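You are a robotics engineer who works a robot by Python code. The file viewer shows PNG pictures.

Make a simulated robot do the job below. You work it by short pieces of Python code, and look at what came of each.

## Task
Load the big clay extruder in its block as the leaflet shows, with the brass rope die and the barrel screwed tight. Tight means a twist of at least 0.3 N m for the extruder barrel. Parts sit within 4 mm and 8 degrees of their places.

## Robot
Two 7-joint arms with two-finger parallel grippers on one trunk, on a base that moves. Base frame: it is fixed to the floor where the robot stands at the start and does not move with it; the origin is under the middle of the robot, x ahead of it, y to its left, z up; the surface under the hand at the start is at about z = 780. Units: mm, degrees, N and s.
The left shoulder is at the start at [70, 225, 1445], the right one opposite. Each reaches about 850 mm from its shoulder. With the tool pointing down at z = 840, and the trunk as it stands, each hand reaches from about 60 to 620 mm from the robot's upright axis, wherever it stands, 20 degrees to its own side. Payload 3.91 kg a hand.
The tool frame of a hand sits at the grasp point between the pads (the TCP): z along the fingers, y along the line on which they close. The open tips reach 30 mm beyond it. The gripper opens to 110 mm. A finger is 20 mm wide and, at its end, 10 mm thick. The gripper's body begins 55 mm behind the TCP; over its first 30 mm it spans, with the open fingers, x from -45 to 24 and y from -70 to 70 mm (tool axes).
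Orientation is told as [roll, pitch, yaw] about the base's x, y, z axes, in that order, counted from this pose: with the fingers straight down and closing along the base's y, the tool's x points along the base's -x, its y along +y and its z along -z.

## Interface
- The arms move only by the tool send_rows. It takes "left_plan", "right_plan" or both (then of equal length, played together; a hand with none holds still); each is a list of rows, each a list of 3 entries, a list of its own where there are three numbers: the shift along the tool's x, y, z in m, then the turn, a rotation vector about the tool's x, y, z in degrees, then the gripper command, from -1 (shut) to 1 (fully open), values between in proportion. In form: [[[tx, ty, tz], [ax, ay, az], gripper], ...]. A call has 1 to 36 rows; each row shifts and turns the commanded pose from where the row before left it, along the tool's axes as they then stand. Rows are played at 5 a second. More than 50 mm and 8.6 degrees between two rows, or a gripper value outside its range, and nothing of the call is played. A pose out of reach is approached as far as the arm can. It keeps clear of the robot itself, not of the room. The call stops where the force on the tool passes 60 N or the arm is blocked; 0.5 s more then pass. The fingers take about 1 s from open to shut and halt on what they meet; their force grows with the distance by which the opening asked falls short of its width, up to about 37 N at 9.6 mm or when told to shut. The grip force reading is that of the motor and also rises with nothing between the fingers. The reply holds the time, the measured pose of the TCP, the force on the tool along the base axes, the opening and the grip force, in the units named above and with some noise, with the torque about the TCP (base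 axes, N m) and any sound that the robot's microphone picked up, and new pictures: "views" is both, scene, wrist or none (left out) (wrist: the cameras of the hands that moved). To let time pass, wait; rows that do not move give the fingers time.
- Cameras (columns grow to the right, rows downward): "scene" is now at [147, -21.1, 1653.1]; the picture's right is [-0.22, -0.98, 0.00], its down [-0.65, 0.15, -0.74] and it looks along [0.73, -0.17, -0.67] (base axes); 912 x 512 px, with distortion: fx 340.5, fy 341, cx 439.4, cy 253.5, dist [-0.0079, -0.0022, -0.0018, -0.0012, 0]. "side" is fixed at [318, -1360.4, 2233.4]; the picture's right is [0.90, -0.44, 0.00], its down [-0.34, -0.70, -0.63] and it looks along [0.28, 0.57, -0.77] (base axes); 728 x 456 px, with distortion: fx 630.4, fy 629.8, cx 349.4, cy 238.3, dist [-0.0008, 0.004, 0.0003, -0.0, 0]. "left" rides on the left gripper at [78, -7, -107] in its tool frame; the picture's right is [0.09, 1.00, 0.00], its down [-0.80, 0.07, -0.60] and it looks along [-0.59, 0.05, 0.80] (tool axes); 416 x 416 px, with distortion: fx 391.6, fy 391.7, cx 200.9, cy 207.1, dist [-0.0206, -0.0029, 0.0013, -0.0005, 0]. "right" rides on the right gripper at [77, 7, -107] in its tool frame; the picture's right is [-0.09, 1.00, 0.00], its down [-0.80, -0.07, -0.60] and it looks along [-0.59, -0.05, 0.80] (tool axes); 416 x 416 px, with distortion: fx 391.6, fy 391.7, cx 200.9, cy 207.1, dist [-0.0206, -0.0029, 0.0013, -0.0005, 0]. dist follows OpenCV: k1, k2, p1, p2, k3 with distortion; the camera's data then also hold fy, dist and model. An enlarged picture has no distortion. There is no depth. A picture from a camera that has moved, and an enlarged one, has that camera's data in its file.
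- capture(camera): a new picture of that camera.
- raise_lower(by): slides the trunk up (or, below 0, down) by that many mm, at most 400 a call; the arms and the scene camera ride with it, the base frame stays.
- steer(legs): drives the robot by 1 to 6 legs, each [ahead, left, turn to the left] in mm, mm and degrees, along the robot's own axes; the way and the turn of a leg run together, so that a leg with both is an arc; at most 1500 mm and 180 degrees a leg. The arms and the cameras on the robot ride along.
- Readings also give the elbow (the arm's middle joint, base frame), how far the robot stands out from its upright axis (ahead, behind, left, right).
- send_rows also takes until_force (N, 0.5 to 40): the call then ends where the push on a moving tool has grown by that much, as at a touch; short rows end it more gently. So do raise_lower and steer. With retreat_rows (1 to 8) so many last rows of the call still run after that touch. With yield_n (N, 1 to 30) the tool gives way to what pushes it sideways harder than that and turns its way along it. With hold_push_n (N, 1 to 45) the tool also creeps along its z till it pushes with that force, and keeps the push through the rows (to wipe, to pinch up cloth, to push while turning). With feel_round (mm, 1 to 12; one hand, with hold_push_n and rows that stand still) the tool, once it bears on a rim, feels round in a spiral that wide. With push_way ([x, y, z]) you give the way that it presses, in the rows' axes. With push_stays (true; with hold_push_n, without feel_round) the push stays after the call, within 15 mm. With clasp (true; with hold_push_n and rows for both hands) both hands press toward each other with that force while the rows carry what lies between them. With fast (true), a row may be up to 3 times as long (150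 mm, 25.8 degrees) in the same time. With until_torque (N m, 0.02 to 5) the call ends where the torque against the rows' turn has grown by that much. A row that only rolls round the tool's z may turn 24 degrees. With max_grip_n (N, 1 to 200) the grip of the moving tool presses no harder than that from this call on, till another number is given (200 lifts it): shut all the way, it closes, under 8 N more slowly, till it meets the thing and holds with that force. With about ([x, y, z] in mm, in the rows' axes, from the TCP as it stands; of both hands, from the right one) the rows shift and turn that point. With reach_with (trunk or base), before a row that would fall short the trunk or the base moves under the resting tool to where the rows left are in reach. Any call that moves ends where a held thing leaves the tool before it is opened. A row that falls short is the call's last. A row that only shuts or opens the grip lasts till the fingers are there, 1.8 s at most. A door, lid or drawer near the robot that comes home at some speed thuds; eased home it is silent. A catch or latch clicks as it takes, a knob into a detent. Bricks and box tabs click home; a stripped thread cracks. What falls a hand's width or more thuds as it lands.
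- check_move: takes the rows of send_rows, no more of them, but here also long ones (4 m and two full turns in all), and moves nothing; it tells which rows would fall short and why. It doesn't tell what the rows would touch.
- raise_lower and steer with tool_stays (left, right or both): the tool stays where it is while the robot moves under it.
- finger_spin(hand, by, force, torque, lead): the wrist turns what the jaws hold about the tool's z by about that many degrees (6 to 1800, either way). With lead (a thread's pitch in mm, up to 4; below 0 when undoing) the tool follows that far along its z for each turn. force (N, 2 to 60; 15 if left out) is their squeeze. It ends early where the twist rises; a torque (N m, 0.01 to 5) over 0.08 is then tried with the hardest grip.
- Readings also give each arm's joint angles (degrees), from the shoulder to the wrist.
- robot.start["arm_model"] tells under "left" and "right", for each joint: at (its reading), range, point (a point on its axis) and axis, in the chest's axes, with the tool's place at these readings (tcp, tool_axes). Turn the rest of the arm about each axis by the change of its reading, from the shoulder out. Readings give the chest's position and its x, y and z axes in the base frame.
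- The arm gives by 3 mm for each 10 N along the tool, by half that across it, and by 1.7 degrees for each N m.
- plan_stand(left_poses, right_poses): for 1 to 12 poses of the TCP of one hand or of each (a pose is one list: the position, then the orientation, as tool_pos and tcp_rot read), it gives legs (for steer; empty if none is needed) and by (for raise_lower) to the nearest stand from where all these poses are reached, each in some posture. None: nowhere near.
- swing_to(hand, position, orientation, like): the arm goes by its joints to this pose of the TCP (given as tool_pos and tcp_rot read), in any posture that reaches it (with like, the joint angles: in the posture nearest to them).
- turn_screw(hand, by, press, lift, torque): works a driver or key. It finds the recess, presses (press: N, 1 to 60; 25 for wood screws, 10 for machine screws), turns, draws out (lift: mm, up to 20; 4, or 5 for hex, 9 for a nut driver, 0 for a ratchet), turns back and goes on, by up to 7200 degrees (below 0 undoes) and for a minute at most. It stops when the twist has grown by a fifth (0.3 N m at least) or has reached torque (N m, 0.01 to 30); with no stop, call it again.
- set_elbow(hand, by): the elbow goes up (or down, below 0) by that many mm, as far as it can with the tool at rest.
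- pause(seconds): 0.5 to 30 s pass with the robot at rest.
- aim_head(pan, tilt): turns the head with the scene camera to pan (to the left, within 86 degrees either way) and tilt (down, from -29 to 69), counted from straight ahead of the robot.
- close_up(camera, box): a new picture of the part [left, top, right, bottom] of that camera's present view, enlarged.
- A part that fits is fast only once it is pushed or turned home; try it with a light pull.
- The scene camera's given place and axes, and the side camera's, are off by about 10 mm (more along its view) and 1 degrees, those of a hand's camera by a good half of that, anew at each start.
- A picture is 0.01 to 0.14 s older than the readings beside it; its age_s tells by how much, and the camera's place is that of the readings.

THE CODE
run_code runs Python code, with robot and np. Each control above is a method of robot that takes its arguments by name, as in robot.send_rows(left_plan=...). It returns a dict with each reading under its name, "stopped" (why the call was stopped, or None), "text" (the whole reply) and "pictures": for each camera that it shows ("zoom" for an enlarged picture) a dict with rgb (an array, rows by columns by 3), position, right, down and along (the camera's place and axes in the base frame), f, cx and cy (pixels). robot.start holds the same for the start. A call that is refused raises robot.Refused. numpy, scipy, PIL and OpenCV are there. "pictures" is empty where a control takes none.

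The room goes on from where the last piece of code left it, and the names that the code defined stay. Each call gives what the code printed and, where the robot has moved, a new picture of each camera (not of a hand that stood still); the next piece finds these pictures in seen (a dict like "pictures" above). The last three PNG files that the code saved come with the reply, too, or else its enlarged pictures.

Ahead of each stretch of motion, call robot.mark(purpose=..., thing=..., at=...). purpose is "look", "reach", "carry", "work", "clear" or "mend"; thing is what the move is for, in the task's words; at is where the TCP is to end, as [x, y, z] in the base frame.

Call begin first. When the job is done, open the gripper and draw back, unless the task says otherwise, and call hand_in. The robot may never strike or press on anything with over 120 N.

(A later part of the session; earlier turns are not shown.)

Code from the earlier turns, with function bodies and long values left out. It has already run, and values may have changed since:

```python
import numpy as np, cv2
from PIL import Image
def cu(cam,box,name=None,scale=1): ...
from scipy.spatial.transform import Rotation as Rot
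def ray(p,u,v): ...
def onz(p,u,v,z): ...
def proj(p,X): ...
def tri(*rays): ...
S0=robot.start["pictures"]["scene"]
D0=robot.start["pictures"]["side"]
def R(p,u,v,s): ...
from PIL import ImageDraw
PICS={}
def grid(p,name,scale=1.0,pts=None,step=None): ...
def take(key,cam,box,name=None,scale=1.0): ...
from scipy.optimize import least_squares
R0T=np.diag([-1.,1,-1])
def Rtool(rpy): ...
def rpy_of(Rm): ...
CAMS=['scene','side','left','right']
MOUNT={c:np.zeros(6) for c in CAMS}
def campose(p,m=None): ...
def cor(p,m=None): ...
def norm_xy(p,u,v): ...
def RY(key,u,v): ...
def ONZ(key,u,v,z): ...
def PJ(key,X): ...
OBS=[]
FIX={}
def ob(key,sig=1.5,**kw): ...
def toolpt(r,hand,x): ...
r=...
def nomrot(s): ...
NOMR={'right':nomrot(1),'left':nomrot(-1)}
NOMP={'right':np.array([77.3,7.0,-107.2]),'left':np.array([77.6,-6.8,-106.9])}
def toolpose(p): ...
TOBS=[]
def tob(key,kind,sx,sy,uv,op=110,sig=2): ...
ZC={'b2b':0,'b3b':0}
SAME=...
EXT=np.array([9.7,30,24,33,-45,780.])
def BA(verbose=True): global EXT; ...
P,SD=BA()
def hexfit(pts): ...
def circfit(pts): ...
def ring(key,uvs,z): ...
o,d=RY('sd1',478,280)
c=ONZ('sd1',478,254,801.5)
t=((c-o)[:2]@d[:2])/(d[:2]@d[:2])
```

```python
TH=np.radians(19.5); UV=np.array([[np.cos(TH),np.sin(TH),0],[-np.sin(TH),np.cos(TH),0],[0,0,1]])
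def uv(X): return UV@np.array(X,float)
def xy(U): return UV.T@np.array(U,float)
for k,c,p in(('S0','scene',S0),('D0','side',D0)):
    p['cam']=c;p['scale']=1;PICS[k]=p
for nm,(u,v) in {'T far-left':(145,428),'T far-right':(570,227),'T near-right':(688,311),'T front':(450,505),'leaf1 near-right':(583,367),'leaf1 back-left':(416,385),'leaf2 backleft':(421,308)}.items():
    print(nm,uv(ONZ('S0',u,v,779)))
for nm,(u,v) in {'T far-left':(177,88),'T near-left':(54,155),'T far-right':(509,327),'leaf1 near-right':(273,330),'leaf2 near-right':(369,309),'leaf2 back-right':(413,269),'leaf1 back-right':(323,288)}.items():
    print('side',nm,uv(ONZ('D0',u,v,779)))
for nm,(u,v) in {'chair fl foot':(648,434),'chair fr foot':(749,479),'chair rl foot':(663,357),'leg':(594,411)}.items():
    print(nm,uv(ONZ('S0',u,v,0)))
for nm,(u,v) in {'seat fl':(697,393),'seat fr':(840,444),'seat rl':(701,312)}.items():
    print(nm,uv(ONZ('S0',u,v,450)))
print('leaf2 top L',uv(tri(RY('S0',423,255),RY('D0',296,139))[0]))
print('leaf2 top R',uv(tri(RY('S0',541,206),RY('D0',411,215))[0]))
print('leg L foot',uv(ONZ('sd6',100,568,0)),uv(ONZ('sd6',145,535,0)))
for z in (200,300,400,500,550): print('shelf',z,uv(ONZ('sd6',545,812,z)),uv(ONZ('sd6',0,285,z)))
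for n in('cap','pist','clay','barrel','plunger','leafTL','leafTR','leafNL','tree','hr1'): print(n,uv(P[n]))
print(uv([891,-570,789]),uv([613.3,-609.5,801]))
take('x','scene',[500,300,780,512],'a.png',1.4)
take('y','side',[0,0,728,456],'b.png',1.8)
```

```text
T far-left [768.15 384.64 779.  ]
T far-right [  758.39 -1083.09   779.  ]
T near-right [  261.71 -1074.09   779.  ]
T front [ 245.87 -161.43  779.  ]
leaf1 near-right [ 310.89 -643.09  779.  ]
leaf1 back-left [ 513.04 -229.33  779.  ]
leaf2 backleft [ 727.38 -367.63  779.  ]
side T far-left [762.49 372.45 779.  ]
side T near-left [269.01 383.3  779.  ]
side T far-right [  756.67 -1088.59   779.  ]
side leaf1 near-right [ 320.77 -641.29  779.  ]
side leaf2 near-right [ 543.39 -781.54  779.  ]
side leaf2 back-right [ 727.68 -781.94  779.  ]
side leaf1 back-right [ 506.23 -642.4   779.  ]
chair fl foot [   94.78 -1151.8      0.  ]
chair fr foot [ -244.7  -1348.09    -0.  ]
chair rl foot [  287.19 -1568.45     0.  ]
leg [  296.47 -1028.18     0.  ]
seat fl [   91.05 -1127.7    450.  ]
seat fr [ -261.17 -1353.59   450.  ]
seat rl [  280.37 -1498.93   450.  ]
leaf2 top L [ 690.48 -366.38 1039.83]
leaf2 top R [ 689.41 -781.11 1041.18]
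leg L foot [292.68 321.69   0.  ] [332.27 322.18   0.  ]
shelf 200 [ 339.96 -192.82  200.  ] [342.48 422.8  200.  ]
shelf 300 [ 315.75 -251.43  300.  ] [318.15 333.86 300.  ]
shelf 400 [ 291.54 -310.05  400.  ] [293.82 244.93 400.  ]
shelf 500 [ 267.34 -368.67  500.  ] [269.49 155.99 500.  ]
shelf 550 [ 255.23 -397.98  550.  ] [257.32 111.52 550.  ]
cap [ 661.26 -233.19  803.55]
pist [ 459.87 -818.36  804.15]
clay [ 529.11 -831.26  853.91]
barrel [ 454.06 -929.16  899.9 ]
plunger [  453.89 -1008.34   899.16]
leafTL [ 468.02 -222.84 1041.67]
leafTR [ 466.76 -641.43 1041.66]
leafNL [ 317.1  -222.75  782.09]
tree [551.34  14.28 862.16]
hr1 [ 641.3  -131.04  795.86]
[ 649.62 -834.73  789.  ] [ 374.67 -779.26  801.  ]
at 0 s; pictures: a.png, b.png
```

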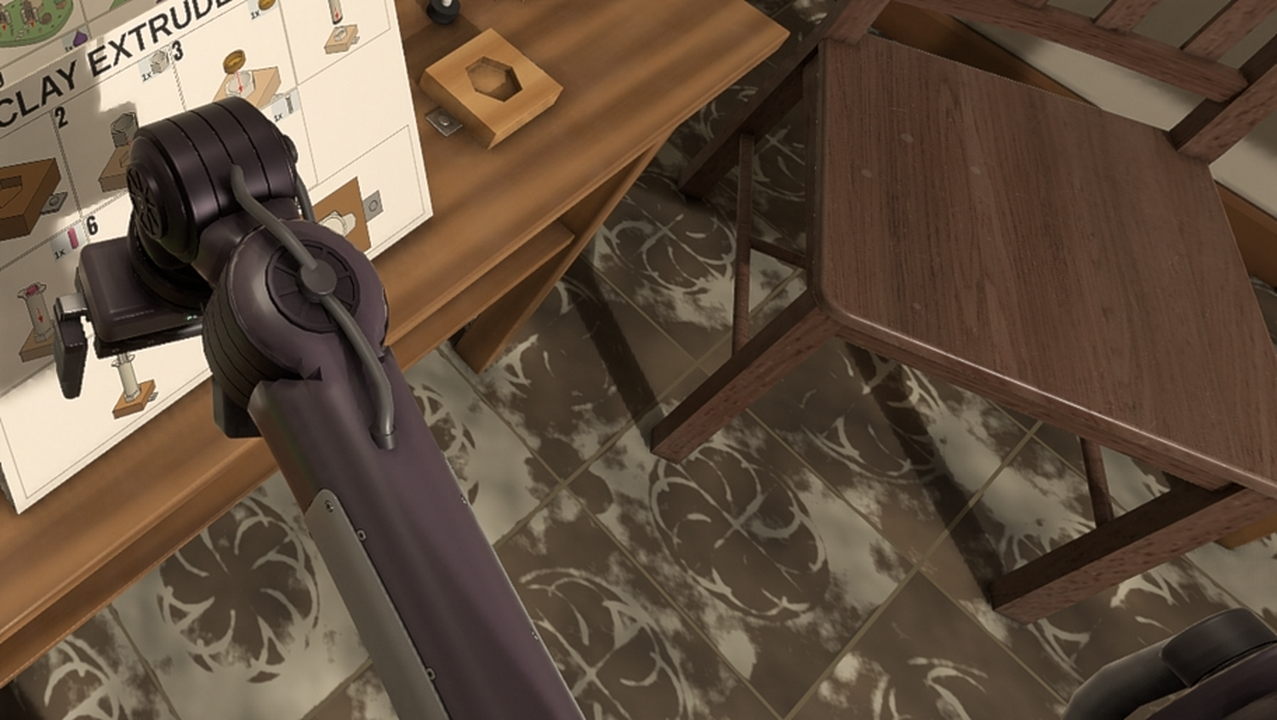

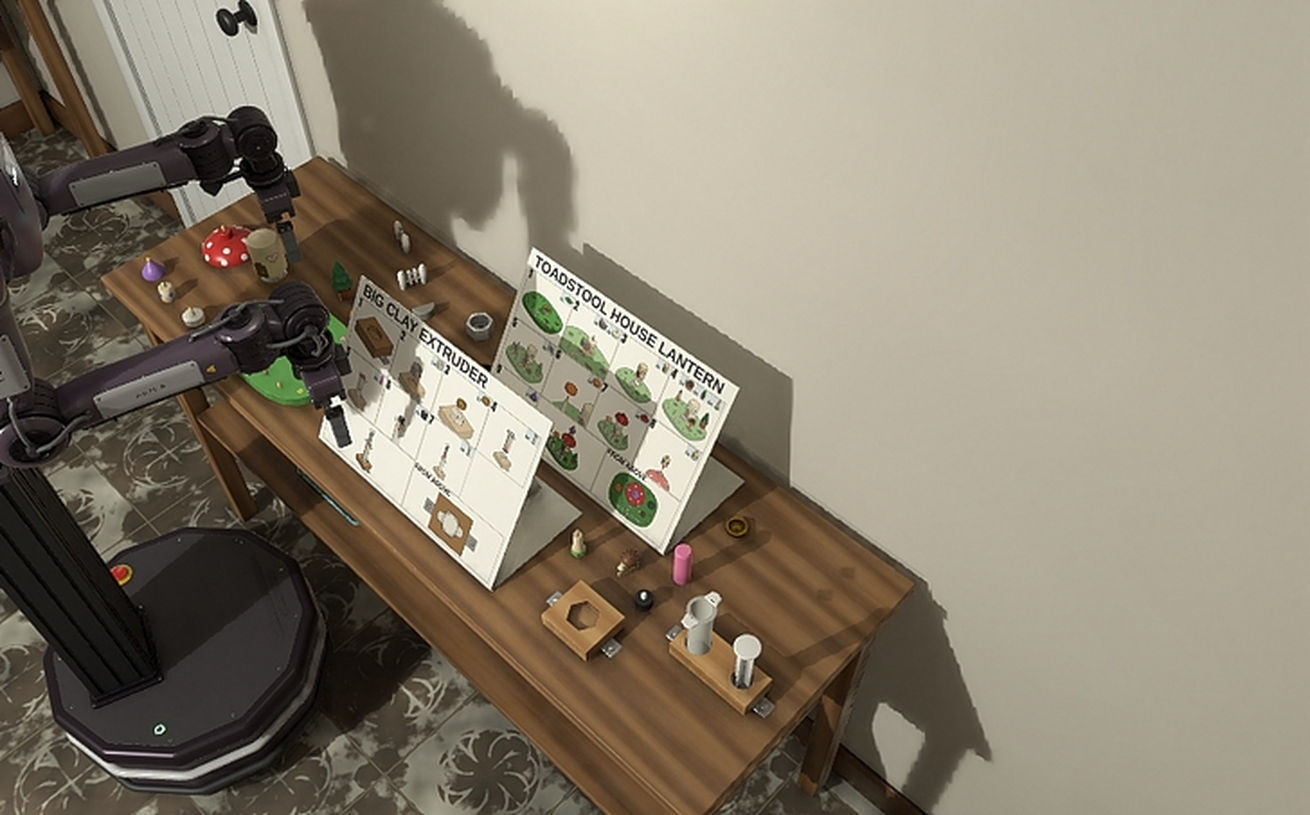

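```python
from scipy.spatial.transform import Slerp
from scipy.interpolate import PchipInterpolator
AM=robot.start['arm_model']
def fk(hand,q):
    m=AM[hand]; Rm=np.eye(3); t=np.zeros(3); pts=[];axs=[]
    for i in range(7):
        p=np.array(m['point'][i]);a=np.array(m['axis'][i]);a=a/np.linalg.norm(a)
        pts.append(Rm@p+t);axs.append(Rm@a)
        Ri=Rot.from_rotvec(a*np.radians(q[i]-m['at'][i])).as_matrix()
        t=t+Rm@(p-Ri@p);Rm=Rm@Ri
    return Rm@np.array(m['tcp'])+t,Rm@np.array(m['tool_axes']).T,np.array(pts),np.array(axs)
def Rz(a): return Rot.from_euler('z',a,degrees=True).as_matrix()
def ik(hand,pos,Rt,stand,q0):
    # stand=(x,y,heading,chest z)
    Rb=Rz(stand[2]); o=np.array([stand[0],stand[1],stand[3]])+Rb@np.array([3,0,0])
    p=Rb.T@(np.array(pos)-o); Rr=Rb.T@Rt; rg=np.array(AM[hand]['range'])
    def f(q):
        a,b,_,_=fk(hand,q)
        return np.r_[a-p,200*Rot.from_matrix(b@Rr.T).as_rotvec(),0.01*(q-q0)*np.array([1,1,1,1,1,1,.3])]
    s=least_squares(f,np.clip(q0,rg[:,0]+1.1,rg[:,1]-1.1),bounds=(rg[:,0]+1,rg[:,1]-1))
    a,b,pts,_=fk(hand,s.x)
    return s.x,np.linalg.norm(s.fun[:6]),pts@Rb.T+o
def ori(yaw,tilt=0):
    # tilt>0: fingers lean forward (toward tool -x), wrist goes toward the camera side
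    return Rz(yaw)@Rot.from_euler('y',-tilt,degrees=True).as_matrix()@R0T
print(ori(0,25)[:,2])
def board(u0,u1,v0,v1): 
    s,t=np.meshgrid(np.linspace(0,1,30),np.linspace(0,1,40)); return np.stack([u0+(u1-u0)*s,v0+(v1-v0)*t,780+262*s],-1).reshape(-1,3)@UV
BOARDS=np.r_[board(317,468,-222,-642),board(543,691,-366,-782)]
def segd(a,b,Pn):
    d=b-a;t=np.clip((Pn-a)@d/(d@d),0,1);return np.linalg.norm(Pn-a-np.outer(t,d),axis=1).min()
def armclear(pts): return [round(segd(pts[i],pts[j],BOARDS)) for i,j in((1,3),(3,4),(4,5),(5,6))]
def handclear(pos,Rt,Pn=None):
    Q=((BOARDS if Pn is None else Pn)-pos)@Rt; out=[]
    for lo,hi in (((-10,-70,-55),(10,70,30)),((-45,-70,-85),(24,70,-55)),((-68,-55,-190),(50,55,-85)),((40,-30,-135),(103,35,-85))):
        out.append(round(np.linalg.norm(np.maximum(0,np.maximum(np.array(lo)-Q,Q-np.array(hi))),axis=1).min()))
    return out
qL=np.array(AM['left']['at']);qR=np.array(AM['right']['at'])
Rc=ori(-16,25); tip=np.array([701,1,795.5]); pc=tip-30*Rc[:,2]
for z in (1285,1265,1245):
    q,e,pts=ik('left',pc,Rc,(0,0,0,z),qL); print(z,q,e,armclear(pts),handclear(pc,Rc),pts[3])
s2=xy([0,-810,0]); print(s2)
for z in (1365,1445):
  st2=(s2[0],s2[1],39.5,z); print('--',z)
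  for nm,hand,pos,Rt in [('capput','left',np.array([613.3,-609.5,807])-30*ori(-10.5,25)[:,2],ori(-10.5,25)),
    ('die','right',np.array([891,-570,785])-30*ori(109.5,10)[:,2],ori(109.5,10)),
    ('dieput','right',np.array([613,-609,818])-30*ori(109.5,10)[:,2],ori(109.5,10)),
    ('barrel','right',[738,-724,910],ori(26)),('barrelput','right',[613,-609,950],ori(109.5)),
    ('clay','right',[776,-607,870],ori(109.5)),('clayput','right',[613,-609,1025],ori(109.5)),
    ('piston','right',[706,-618,824],ori(109.5)),('plung','right',[764,-799,915],ori(109.5)),('plungput','right',[613,-609,1065],ori(109.5))]:
    q,e,pts=ik(hand,pos,Rt,st2,qL if hand=='left' else qR); print(nm,np.round(q),round(e,1),armclear(pts),handclear(np.array(pos),Rt),np.round(uv(pts[3])))
```

```text
[ 0.42  0.   -0.91]
1285 [ 44.14 -14.73 -14.32  31.36   3.39 -52.56   1.22] 0.009957016459047046 [306, 109, 109, 134] [87, 75, 80, 123] [ 284.87  143.97 1092.03]
1265 [ 42.24 -14.26 -14.9   37.75   3.74 -57.05   0.89] 0.007229582993881933 [304, 110, 110, 134] [87, 75, 80, 123] [ 278.72  146.14 1064.52]
1245 [ 41.16 -13.9  -15.41  42.76   3.88 -60.97   0.84] 0.005803781241605617 [302, 112, 112, 134] [87, 75, 80, 123] [ 275.16  147.82 1040.24]
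[ 270.38 -763.54    0.  ]
-- 1365
capput [-12.  -4. -39.  90.   9. -58. -23.] 0.0 [456, 216, 161, 137] [54, 49, 67, 85] [ -42. -622. 1070.]
die [ 34.   1.  14.  38.  -8. -70. -75.] 0.0 [347, 142, 92, 82] [50, 23, 7, 112] [ 321. -944. 1130.]
dieput [-18.  -5.  -9. 103. -11. -82. -53.] 0.0 [508, 256, 191, 173] [105, 107, 90, 196] [  65. -995. 1075.]
barrel [-11.  -2.   8. 110.  -1. -98.   7.] 0.0 [490, 319, 277, 254] [146, 154, 155, 250] [  103. -1006.  1067.]
barrelput [ -11.    0.  -18.  115.  -12. -105.  -40.] 0.0 [488, 250, 192, 171] [127, 92, 75, 184] [  106. -1005.  1067.]
clay [  8.  -0.  -2.  83.  -8. -91. -60.] 0.0 [414, 223, 158, 132] [39, 23, 51, 115] [ 199. -974. 1071.]
clayput [  -7.    3.  -23.  124.   -0. -114.  -47.] 10.9 [481, 275, 242, 205] [127, 102, 104, 200] [  127. -1012.  1065.]
piston [ -2.   1.  -8.  87.  -9. -85. -53.] 0.0 [456, 227, 176, 165] [33, 61, 89, 134] [ 151. -997. 1065.]
plung [-12.  -5.  22. 112.  -1. -99. -91.] 0.0 [488, 372, 328, 309] [227, 212, 210, 311] [  95. -995. 1068.]
plungput [  -8.    3.  -23.  130.   -0. -114.  -47.] 31.0 [484, 299, 274, 232] [128, 123, 134, 217] [  125. -1014.  1066.]
-- 1445
capput [-11. -11. -31.  72.   7. -45. -30.] 0.0 [482, 222, 161, 137] [54, 49, 67, 85] [ -24. -651. 1155.]
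die [ 45.   3.  17.   7.  -0. -47. -85.] 20.1 [380, 157, 103, 86] [50, 23, 7, 112] [ 363. -943. 1248.]
dieput [-14.  -3.  -9.  87. -10. -69. -53.] 0.0 [524, 259, 191, 173] [105, 107, 90, 196] [  85. -997. 1150.]
barrel [-11.  -1.   8.  97.  -3. -86.   8.] 0.0 [517, 324, 277, 254] [146, 154, 155, 250] [  105. -1007.  1147.]
barrelput [-11.   3. -20. 103. -12. -92. -38.] 0.0 [525, 259, 192, 171] [127, 92, 75, 184] [  110. -1022.  1147.]
clay [ 10.   1.  -4.  68.  -7. -78. -59.] 0.0 [434, 229, 158, 132] [39, 23, 51, 115] [ 213. -976. 1154.]
clayput [ -11.    0.  -18.  114.  -12. -104.  -40.] 0.0 [517, 284, 239, 203] [127, 102, 104, 200] [  105. -1006.  1147.]
piston [  2.   2. -11.  70.  -6. -72. -54.] 0.0 [466, 225, 176, 165] [33, 61, 89, 134] [ 172. -991. 1146.]
plung [-12.  -4.  23.  99.  -7. -86. -86.] 0.0 [517, 383, 328, 309] [227, 212, 210, 311] [  96. -998. 1148.]
plungput [  -9.   -1.  -18.  119.  -12. -111.  -41.] 0.0 [507, 300, 270, 229] [128, 123, 134, 217] [ 109. -995. 1146.]
at 0 s; pictures: none, as the robot has not moved
```

```python
take('g1','side',[140,155,220,260],None,2.2)
o,Rt=toolpose(PICS['R0'])
def overlay(key,name,lines=(),pts=(),crop=None):
    p=PICS[key]; s=p['scale']; im=Image.fromarray(p['rgb']); im=im.resize((int(round(im.width*s)),int(round(im.height*s))),Image.LANCZOS); d=ImageDraw.Draw(im)
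    cols=[(255,0,0),(0,255,0),(0,160,255),(255,255,0),(255,0,255),(0,255,255)]
    for i,L in enumerate(lines):
        d.line([tuple(x) for x in PJ(key,np.array(L))],fill=cols[i%6])
    for X in pts:
        u,v=PJ(key,X)[0]; d.line([u-6,v,u+6,v],fill=(255,0,0)); d.line([u,v-6,u,v+6],fill=(255,0,0))
    if crop: im=im.crop(crop)
    im.save(name)
def rect(x0,x1,y0,y1,z): return np.array([[x0,y0,z],[x1,y0,z],[x1,y1,z],[x0,y1,z],[x0,y0,z]],float)
def circ(c,r,n=48): a=np.linspace(0,2*np.pi,n+1); return np.array(c,float)+np.stack([r*np.cos(a),r*np.sin(a),0*a],1)
L=[rect(-45,24,-70,70,-55),rect(-68,50,-55,55,-120),circ([0,0,-135],45),rect(-10,10,-65,-55,30)]
overlay('g1','a.png',[l@Rt.T+o for l in L])
take('g2','scene',[460,320,580,440],None,1.6)
overlay('g2','b.png',[l@Rt.T+o for l in L])
take('g3','side',[100,50,180,160],None,2.2)
o2,Rt2=toolpose(PICS['L0'])
overlay('g3','c.png',[l@Rt2.T+o2 for l in L])
```

```text
at 0 s; pictures: a.png, b.png, c.png
```

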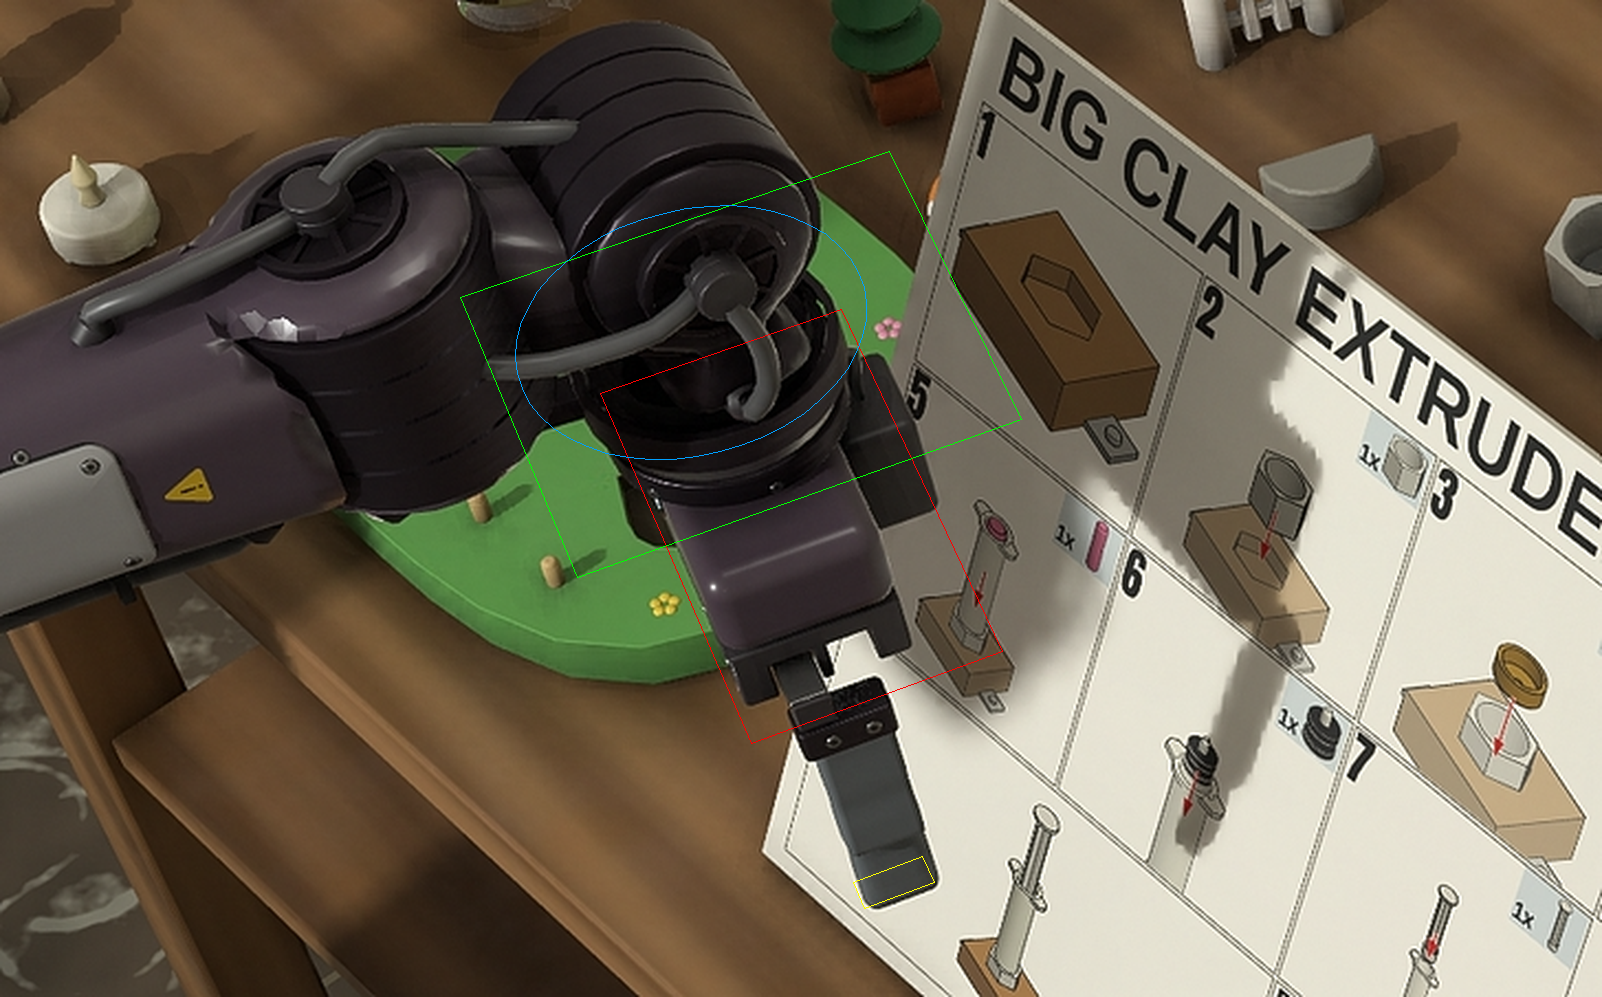

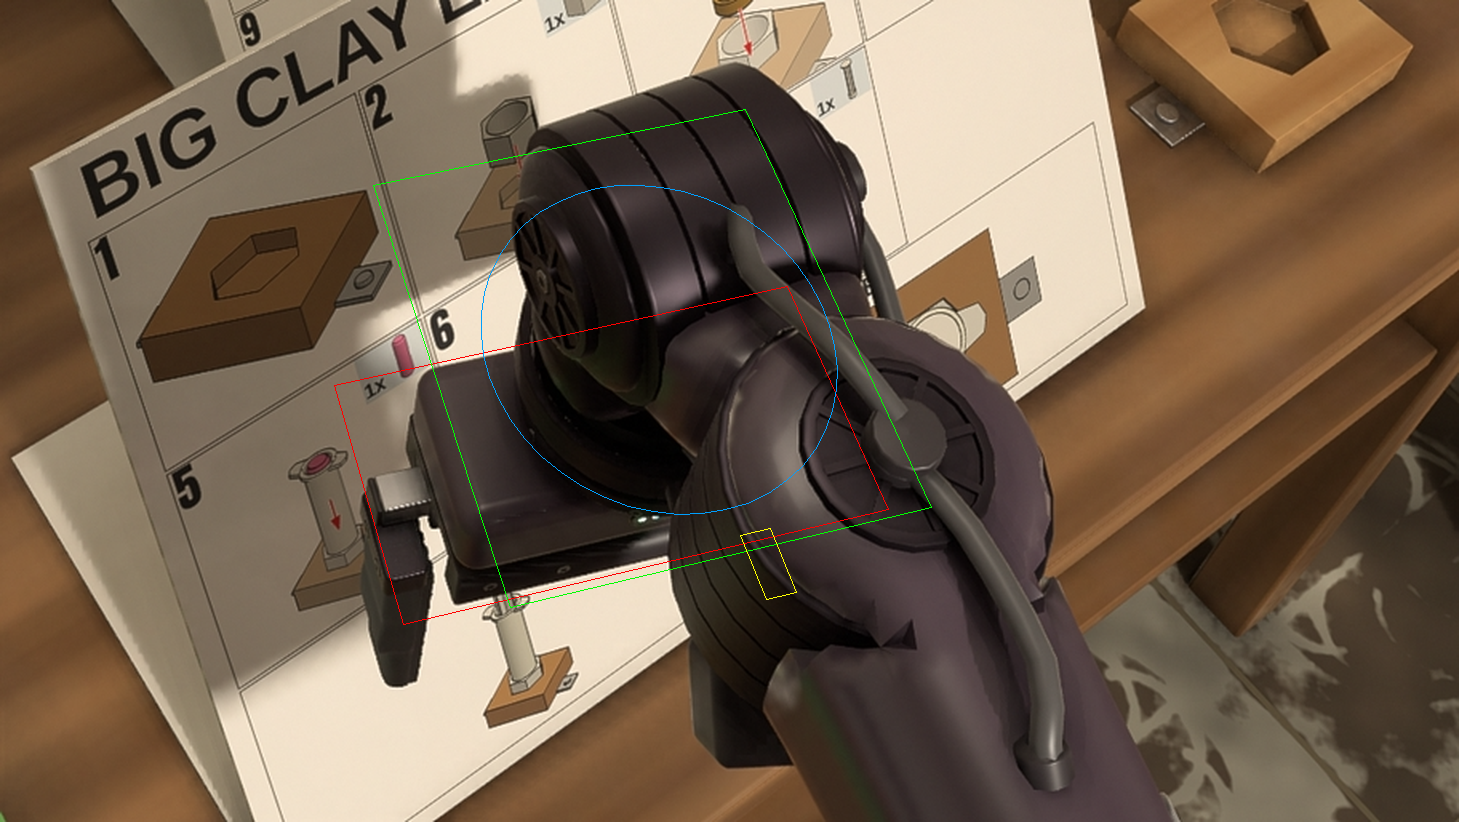

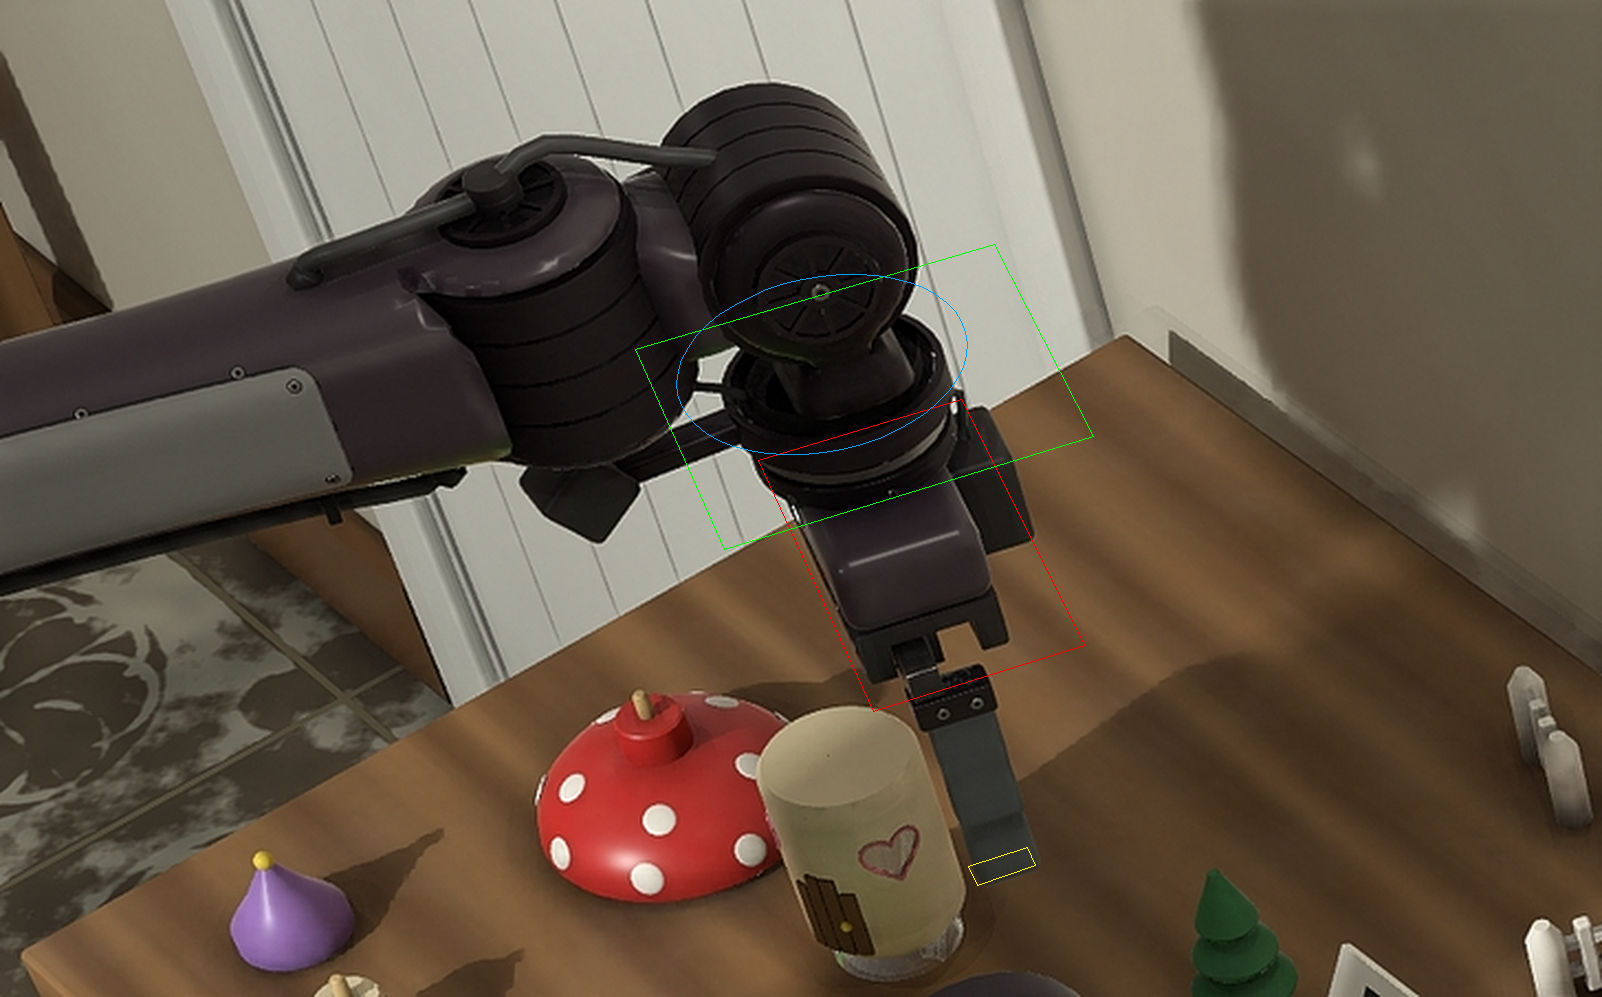

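```python
from scipy.interpolate import BSpline
GRIP={'left':1.0,'right':1.0}; NOMS={'left':[],'right':[]}
def G(mm): return float(np.clip(mm/55-1,-1,1))
def pose(hand):
    p=robot.capture(camera=hand)['pictures'][hand]; p['cam']=hand; return toolpose(p)
def sstep(x,a=0,b=1):
    x=np.clip((x-a)/(b-a),0,1); return x*x*(3-2*x)
def path(p0,R0,ctrl,R1=None,g0=None,g1=None,vmax=40,wmax=7.5,rs=None,gs=(0,1),n=None,ramp=3,rotf=None):
    C=np.array([p0]+list(ctrl),float); k=min(3,len(C)-1)
    t=np.r_[np.zeros(k),np.linspace(0,1,len(C)-k+1),np.ones(k)]
    s=np.linspace(0,1,600); X=BSpline(t,C,k)(s)
    L=np.r_[0,np.cumsum(np.linalg.norm(np.diff(X,axis=0),axis=1))]; fr=L/L[-1] if L[-1]>1e-6 else s
    if R1 is None: R1=R0
    w=fr if rs is None else sstep(fr,*rs)
    rv=Rot.from_matrix(R1@R0.T).as_rotvec()
    if rotf is None: rotf=lambda a: Rot.from_rotvec(rv*a).as_matrix()@R0
    RR=Rot.from_matrix(np.array([rotf(a) for a in w])); dth=np.degrees((RR[1:]*RR[:-1].inv()).magnitude())
    cost=np.r_[0,np.cumsum(np.maximum(np.diff(L)/vmax,dth/wmax)+1e-9)]
    if n is None:
        n=1
        while np.minimum(1,np.minimum(np.arange(1,n+1),np.arange(n,0,-1))/(ramp+.5)).sum()<cost[-1]: n+=1
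    v=np.minimum(1,np.minimum(np.arange(1,n+1),np.arange(n,0,-1))/(ramp+.5)); c=np.cumsum(v)/v.sum()*cost[-1]
    out=[]
    for ci in c:
        f=np.interp(ci,cost,fr)
        out.append((np.array([np.interp(ci,cost,X[:,j]) for j in range(3)]),rotf(np.interp(ci,cost,w)),g0 if g1 is None else g0+(g1-g0)*float(np.clip((f-gs[0])/(gs[1]-gs[0]),0,1))))
    return out
def rows(p0,R0,seq):
    out=[];p,Rm=np.array(p0,float),R0
    for q,Rq,g in seq:
        out.append([(Rm.T@(q-p)/1000).tolist(),np.degrees(Rot.from_matrix(Rm.T@Rq).as_rotvec()).tolist(),float(g)]);p,Rm=q,Rq
    return out
def show(r,hands=('left','right')):
    global LAST; LAST=r
    print('t',r.get('time'),'stopped:',r['stopped'])
    for h in hands:
        if h+'_tool_pos' in r: print(h,r[h+'_tool_pos'],r[h+'_tcp_rot'],'F',r[h+'_force'],'T',r[h+'_torque'],'open',r[h+'_opening'],'grip',r[h+'_grip_force'],'q',r[h+'_joint angles'])
    extra=[l for l in r['text'].split('\n') if not any(l.startswith(k) for k in('time','left_tool_pos','right_tool_pos','left_tcp','right_tcp','left_force:','right_force:','left_torque:','right_torque:','left_open','right_open','left_grip','right_grip','left_joint','right_joint','stands','chest axes','head pan','trunk travel'))]
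    print(' | '.join(extra))
def simcheck(hand,seq,stand,q0,every=2):
    q=np.array(q0,float)
    for i,(p,Rm,g) in enumerate(seq):
        if i%every and i!=len(seq)-1: continue
        q,e,pts=ik(hand,p,Rm,stand,q); print(i,np.round(uv(p)),np.round(q),round(e,1),armclear(pts),handclear(p,Rm))
def handclear(pos,Rt,Pn=None):
    Q=((BOARDS if Pn is None else Pn)-pos)@Rt; out=[]
    for lo,hi in (((-10,-70,-55),(10,70,30)),((-26,-70,-85),(26,70,-55)),((-50,-50,-225),(45,50,-70)),((40,-30,-135),(103,35,-85))):
        out.append(round(np.linalg.norm(np.maximum(0,np.maximum(np.array(lo)-Q,Q-np.array(hi))),axis=1).min()))
    return out
pl,Rl=pose('left');pr,Rr=pose('right')
Rc=ori(-16,25); pc=np.array([701,1,796])-30*Rc[:,2]
endL=pc+np.array([0,0,160+42])
sR=path(pr,Rr,[[300,-330,1040]],ori(70,12),1,G(56))
sL=path(pl,Rl,[endL],Rc,1,G(66),n=len(sR))
print(len(sR),endL)
simcheck('left',sL,(0,0,0,1445),qL);simcheck('right',sR,(0,0,0,1445),qR)
print(robot.check_move(left_plan=rows(pl,Rl,sL),right_plan=rows(pr,Rr,sR))['text'])
print([np.round(uv(ONZ('D0',u,455,0))) for u in (0,100,200,300,380)])
```

```text
13 [ 688.81    4.49 1025.19]
0 [495.  48. 961.] [ -0.   0.  -3.  94.   3. -93.  -1.] 0.0 [516, 317, 293, 277] [203, 198, 214, 257]
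2 [517.  10. 970.] [  4.  -1.  -6.  91.   2. -91.   1.] 0.0 [496, 291, 268, 248] [168, 165, 184, 222]
4 [548. -44. 983.] [ 11.  -2. -10.  84.   2. -87.   3.] 0.0 [465, 258, 238, 211] [125, 125, 146, 176]
6 [578. -98. 996.] [ 19.  -4. -14.  76.   2. -81.   4.] 0.0 [434, 229, 214, 184] [93, 92, 113, 136]
8 [ 609. -152. 1008.] [ 27.  -7. -16.  65.   2. -74.   4.] 0.0 [403, 206, 199, 169] [87, 77, 88, 107]
10 [ 638. -203. 1020.] [ 36. -11. -17.  51.   1. -66.   4.] 0.0 [380, 194, 192, 170] [103, 94, 90, 83]
12 [ 651. -226. 1025.] [ 41. -13. -17.  43.   1. -62.   4.] 0.0 [372, 193, 192, 175] [79, 105, 100, 78]
0 [ 304. -323.  963.] [-11.  -0.  -2. 105.  -5. -94.   5.] 0.0 [496, 260, 200, 171] [62, 91, 85, 170]
2 [ 285. -335.  974.] [-14.  -2.   2. 110.  -4. -94. -10.] 0.0 [509, 283, 225, 196] [92, 124, 114, 199]
4 [ 259. -353.  989.] [-18.  -7.   9. 115.  -2. -94. -33.] 0.0 [520, 313, 261, 230] [123, 157, 148, 232]
6 [ 233. -370. 1004.] [-19. -13.  17. 120.   0. -96. -59.] 0.0 [522, 338, 295, 263] [139, 176, 172, 255]
8 [ 208. -387. 1019.] [ -17.  -18.   24.  123.    4. -100.  -84.] 0.0 [513, 360, 328, 295] [157, 197, 200, 277]
10 [ 184. -404. 1034.] [ -14.  -20.   31.  125.    7. -105. -106.] 0.0 [501, 377, 357, 323] [176, 219, 228, 295]
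12 [ 173. -411. 1040.] [ -13.  -20.   34.  126.    8. -107. -116.] 0.0 [495, 385, 369, 336] [186, 230, 242, 304]
every row is in reach
[array([-439.,   83.,    0.]), array([-193., -176.,    0.]), array([  52., -435.,    0.]), array([ 297., -693.,    0.]), array([ 493., -900.,    0.])]
at 0 s; pictures: scene, side
```

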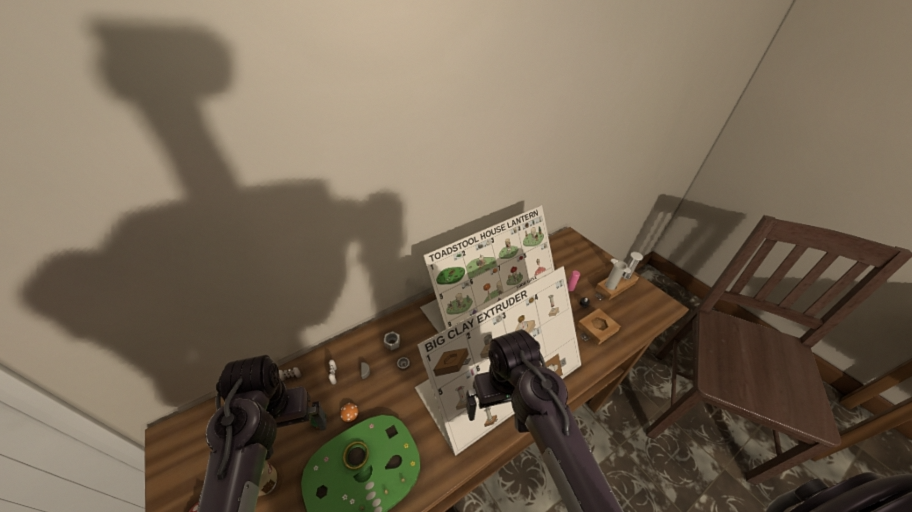

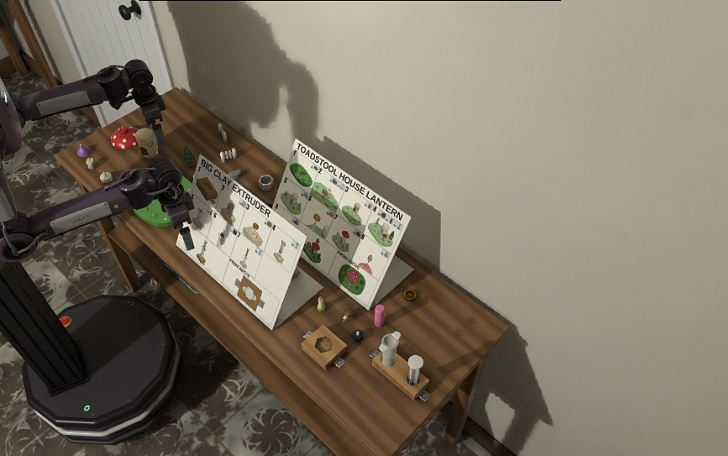

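```python
sR=path(pr,Rr,[[315,-330,1040]],ori(70,12),1,G(56))
sL=path(pl,Rl,[endL],Rc,1,G(66),n=len(sR))
robot.mark(purpose="reach",thing="extruder cap",at=pc.round().tolist())
r=robot.send_rows(left_plan=rows(pl,Rl,sL),right_plan=rows(pr,Rr,sR)); show(r)
GRIP['left']=G(66);GRIP['right']=G(56)
r=robot.aim_head(pan=-25,tilt=60); show(r)
for h in('left','right'):
    o,Rt=pose(h); print(h,o,rpy_of(Rt))
```

```text
t 5.4 stopped: None
left [687.5, 4.8, 1024.0] [0.0, -24.7, -16.0] F [0.2, -0.1, -0.1] T [0.01, 0.02, 0.0] open 65.7 grip 0.1 q [39.6, -12.8, -16.8, 46.7, 2.4, -63.2, 3.1]
right [313.2, -330.6, 1039.2] [0.4, -12.2, 69.8] F [-0.8, -0.7, -0.3] T [-0.01, 0.02, -0.01] open 55.9 grip 0.0 q [-15.6, -10.4, 24.6, 124.0, 29.6, -109.4, -124.5]
left_elbow: [271.4, 149.8, 1233.4] | right_elbow: [6.5, -179.4, 1153.5] | left joints allow a turn about the tool's z of: [320.0, 0.0] | right joints allow a turn about the tool's z of: [70.0, 0.0] | robot x, y, heading: [0.5, 2.7, 0.2] | chest position: [5.0, -2.0, 1446.1]
t 6.6 stopped: None
left [687.8, 4.5, 1024.0] [0.0, -24.7, -16.0] F [-0.5, -0.1, 0.1] T [-0.01, 0.0, 0.01] open 65.7 grip 0.0 q [39.7, -12.8, -16.8, 46.6, 2.4, -63.1, 3.1]
right [313.7, -330.4, 1039.4] [0.4, -12.2, 69.8] F [0.2, 0.1, 0.4] T [0.0, -0.01, -0.03] open 55.9 grip 0.1 q [-15.5, -10.3, 24.5, 124.0, 29.6, -109.5, -124.4]
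left_elbow: [271.4, 149.8, 1233.4] | right_elbow: [6.5, -179.4, 1153.5] | robot x, y, heading: [0.5, 2.7, 0.2] | chest position: [5.2, -2.2, 1446.1]
left [ 688.22    5.11 1025.72] [  0.05 -24.76 -15.88]
right [ 314.75 -330.22 1040.05] [  0.41 -12.34  69.73]
at 7 s; pictures: scene, right, left, side
```

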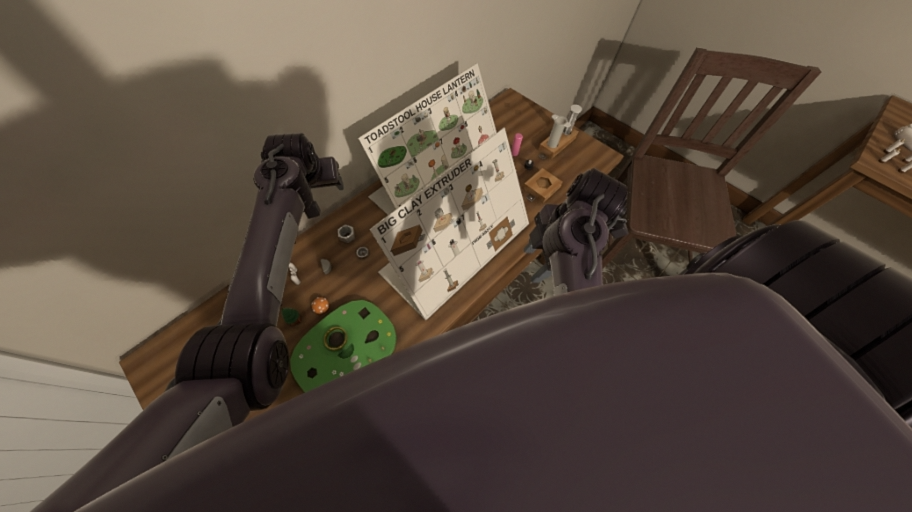

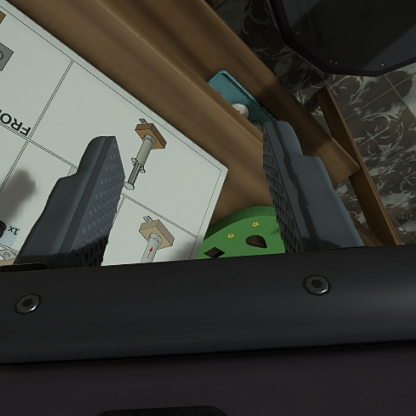

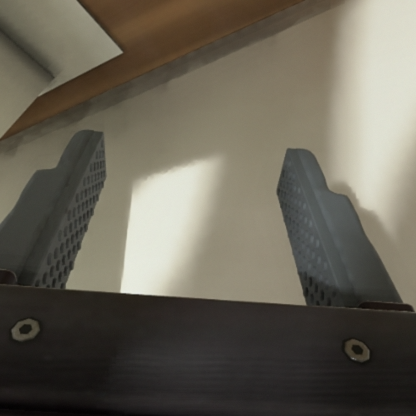

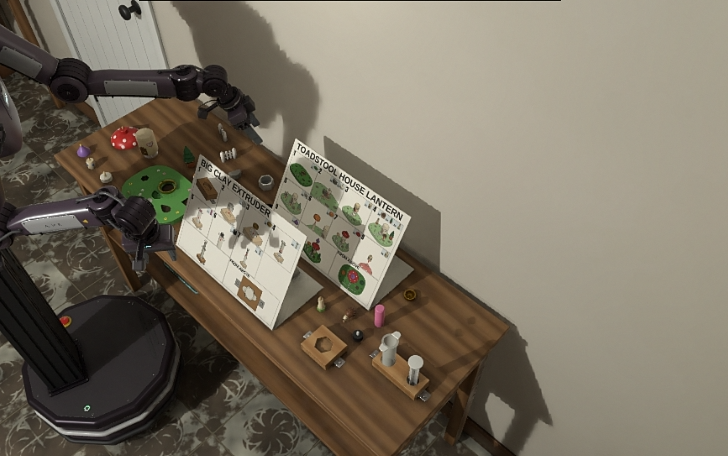

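```python
p=seen['scene'];p['cam']='scene';p['scale']=1;PICS['S1']=p
print(p['position'])
for q in [(300,392),(400,345),(480,316),(560,295),(640,280),(720,274),(790,305)]:
    print(q,ONZ('S1',*q,800),np.round(uv(ONZ('S1',*q,0))))
take('s1a','scene',[365,120,545,325],'a.png',1.7)
take('s1b','scene',[420,195,500,265],'b.png',1.4)
take('s1c','side',[228,240,268,272],'c.png',1.6)
```

```text
[ 122.9  -32.9 1625.6]
(300, 392) [332.15 224.37 800.  ] [671. 261.  -0.]
(400, 345) [335.46 -20.91 800.  ] [ 515. -197.    0.]
(480, 316) [ 317.91 -229.63  800.  ] [ 345. -573.    0.]
(560, 295) [ 279.75 -443.41  800.  ] [ 134. -945.    0.]
(640, 280) [ 224.83 -659.45  800.  ] [ -110. -1310.     0.]
(720, 274) [ 146.65 -865.88  800.  ] [ -391. -1642.    -0.]
(790, 305) [   3.84 -962.59  800.  ] [ -720. -1728.     0.]
at 7 s; pictures: a.png, b.png, c.png
```

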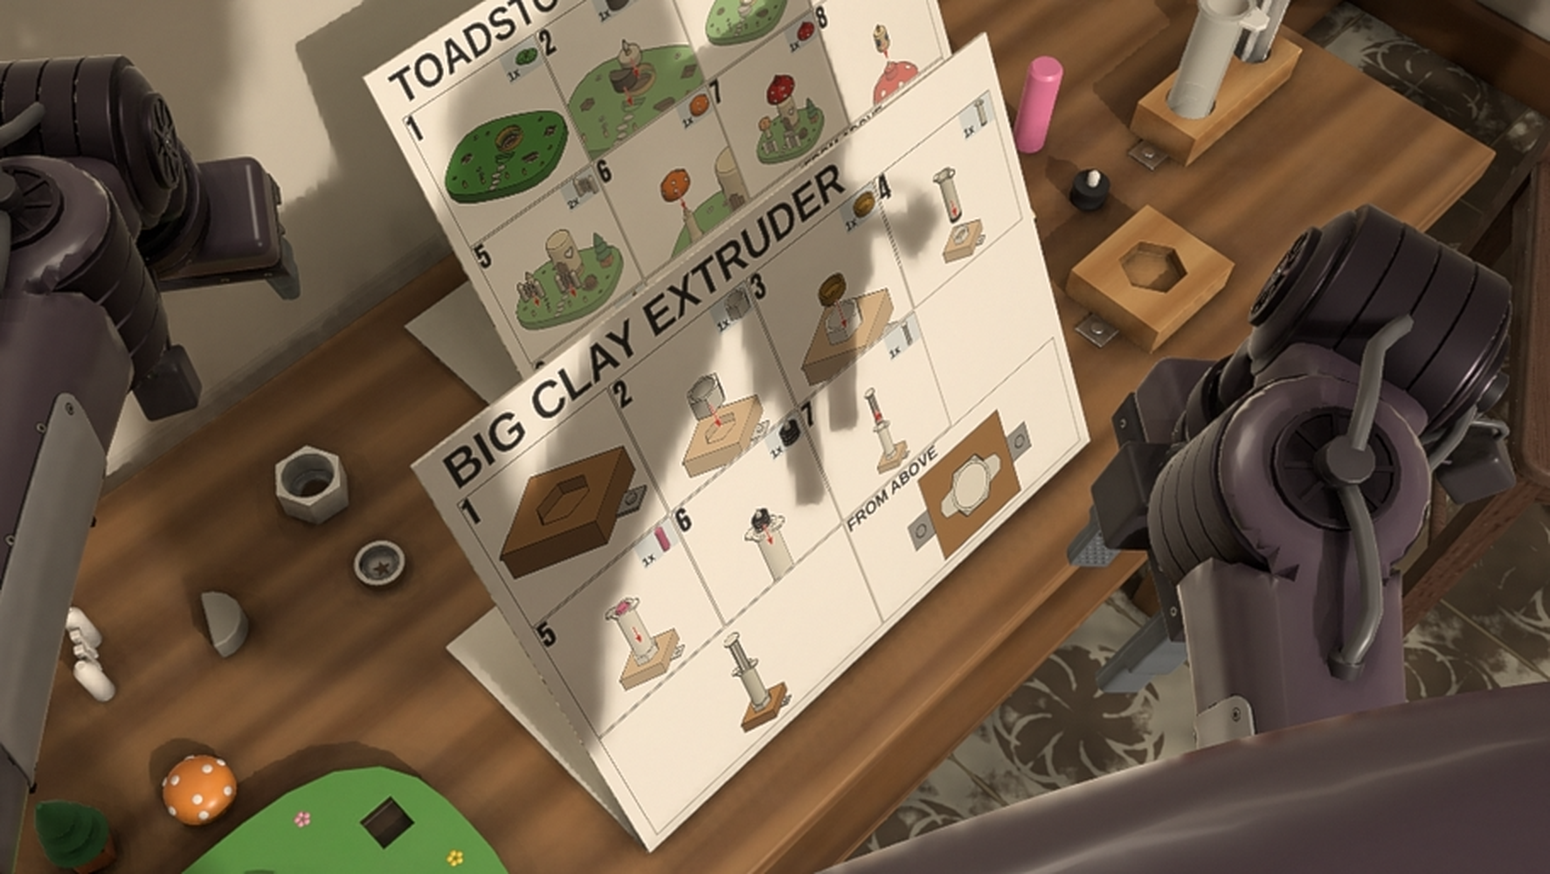

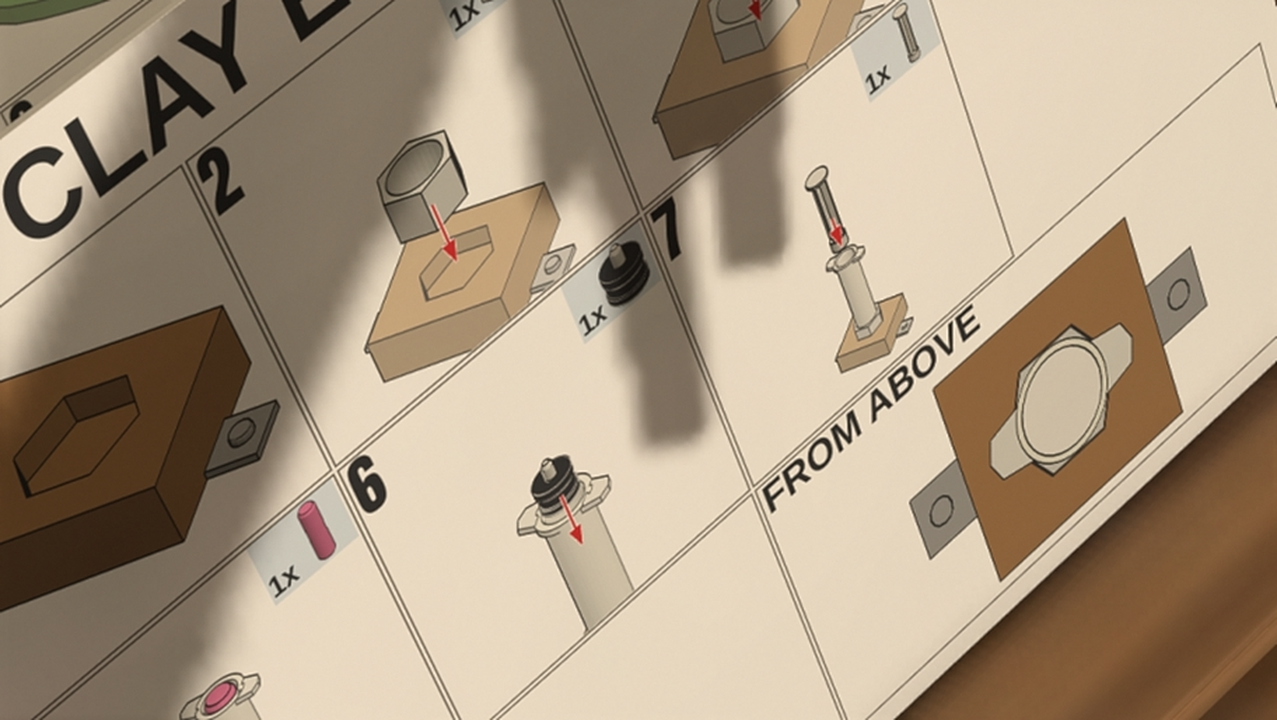

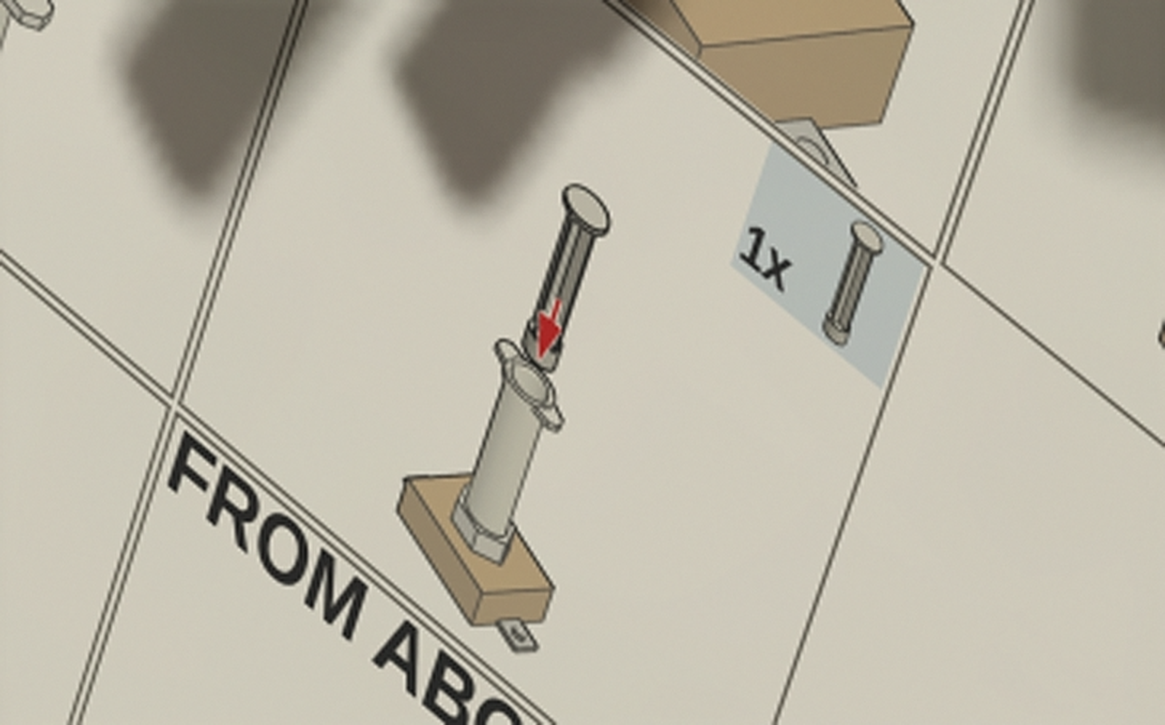

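```python
take('R1','right',[0,0,416,416],'c.png',2.4)
robot.mark(purpose="reach",thing="extruder cap",at=pc.round().tolist())
r=robot.raise_lower(by=-160); show(r)
for h in('left','right'):
    o,Rt=pose(h); print(h,o,rpy_of(Rt))
take('L2','left',[0,0,416,416],'a.png',2.4)
take('d2','side',[225,140,305,200],'b.png',1.6)
```

```text
t 9.2 stopped: None
left [688.1, 5.8, 865.5] [0.0, -24.7, -16.0] F [-0.4, -0.5, -0.4] T [0.01, -0.03, 0.01] open 65.7 grip 0.2 q [39.9, -13.0, -16.7, 46.4, 2.6, -63.1, 2.8]
right [315.0, -331.3, 880.4] [0.4, -12.2, 69.8] F [-0.4, -0.2, 0.4] T [0.01, 0.03, 0.0] open 55.9 grip 0.0 q [-15.6, -9.9, 24.1, 123.9, 30.4, -109.6, -124.7]
left_elbow: [269.5, 149.5, 1074.2] | right_elbow: [7.6, -179.9, 993.5] | robot x, y, heading: [0.5, 2.7, 0.2] | chest position: [3.8, -2.2, 1285.0]
left [688.07   4.35 866.81] [ -0.03 -24.85 -15.92]
right [ 313.75 -331.3   879.42] [  0.4  -12.21  69.76]
at 9 s; pictures: scene, right, left, side, c.png, a.png, b.png
```

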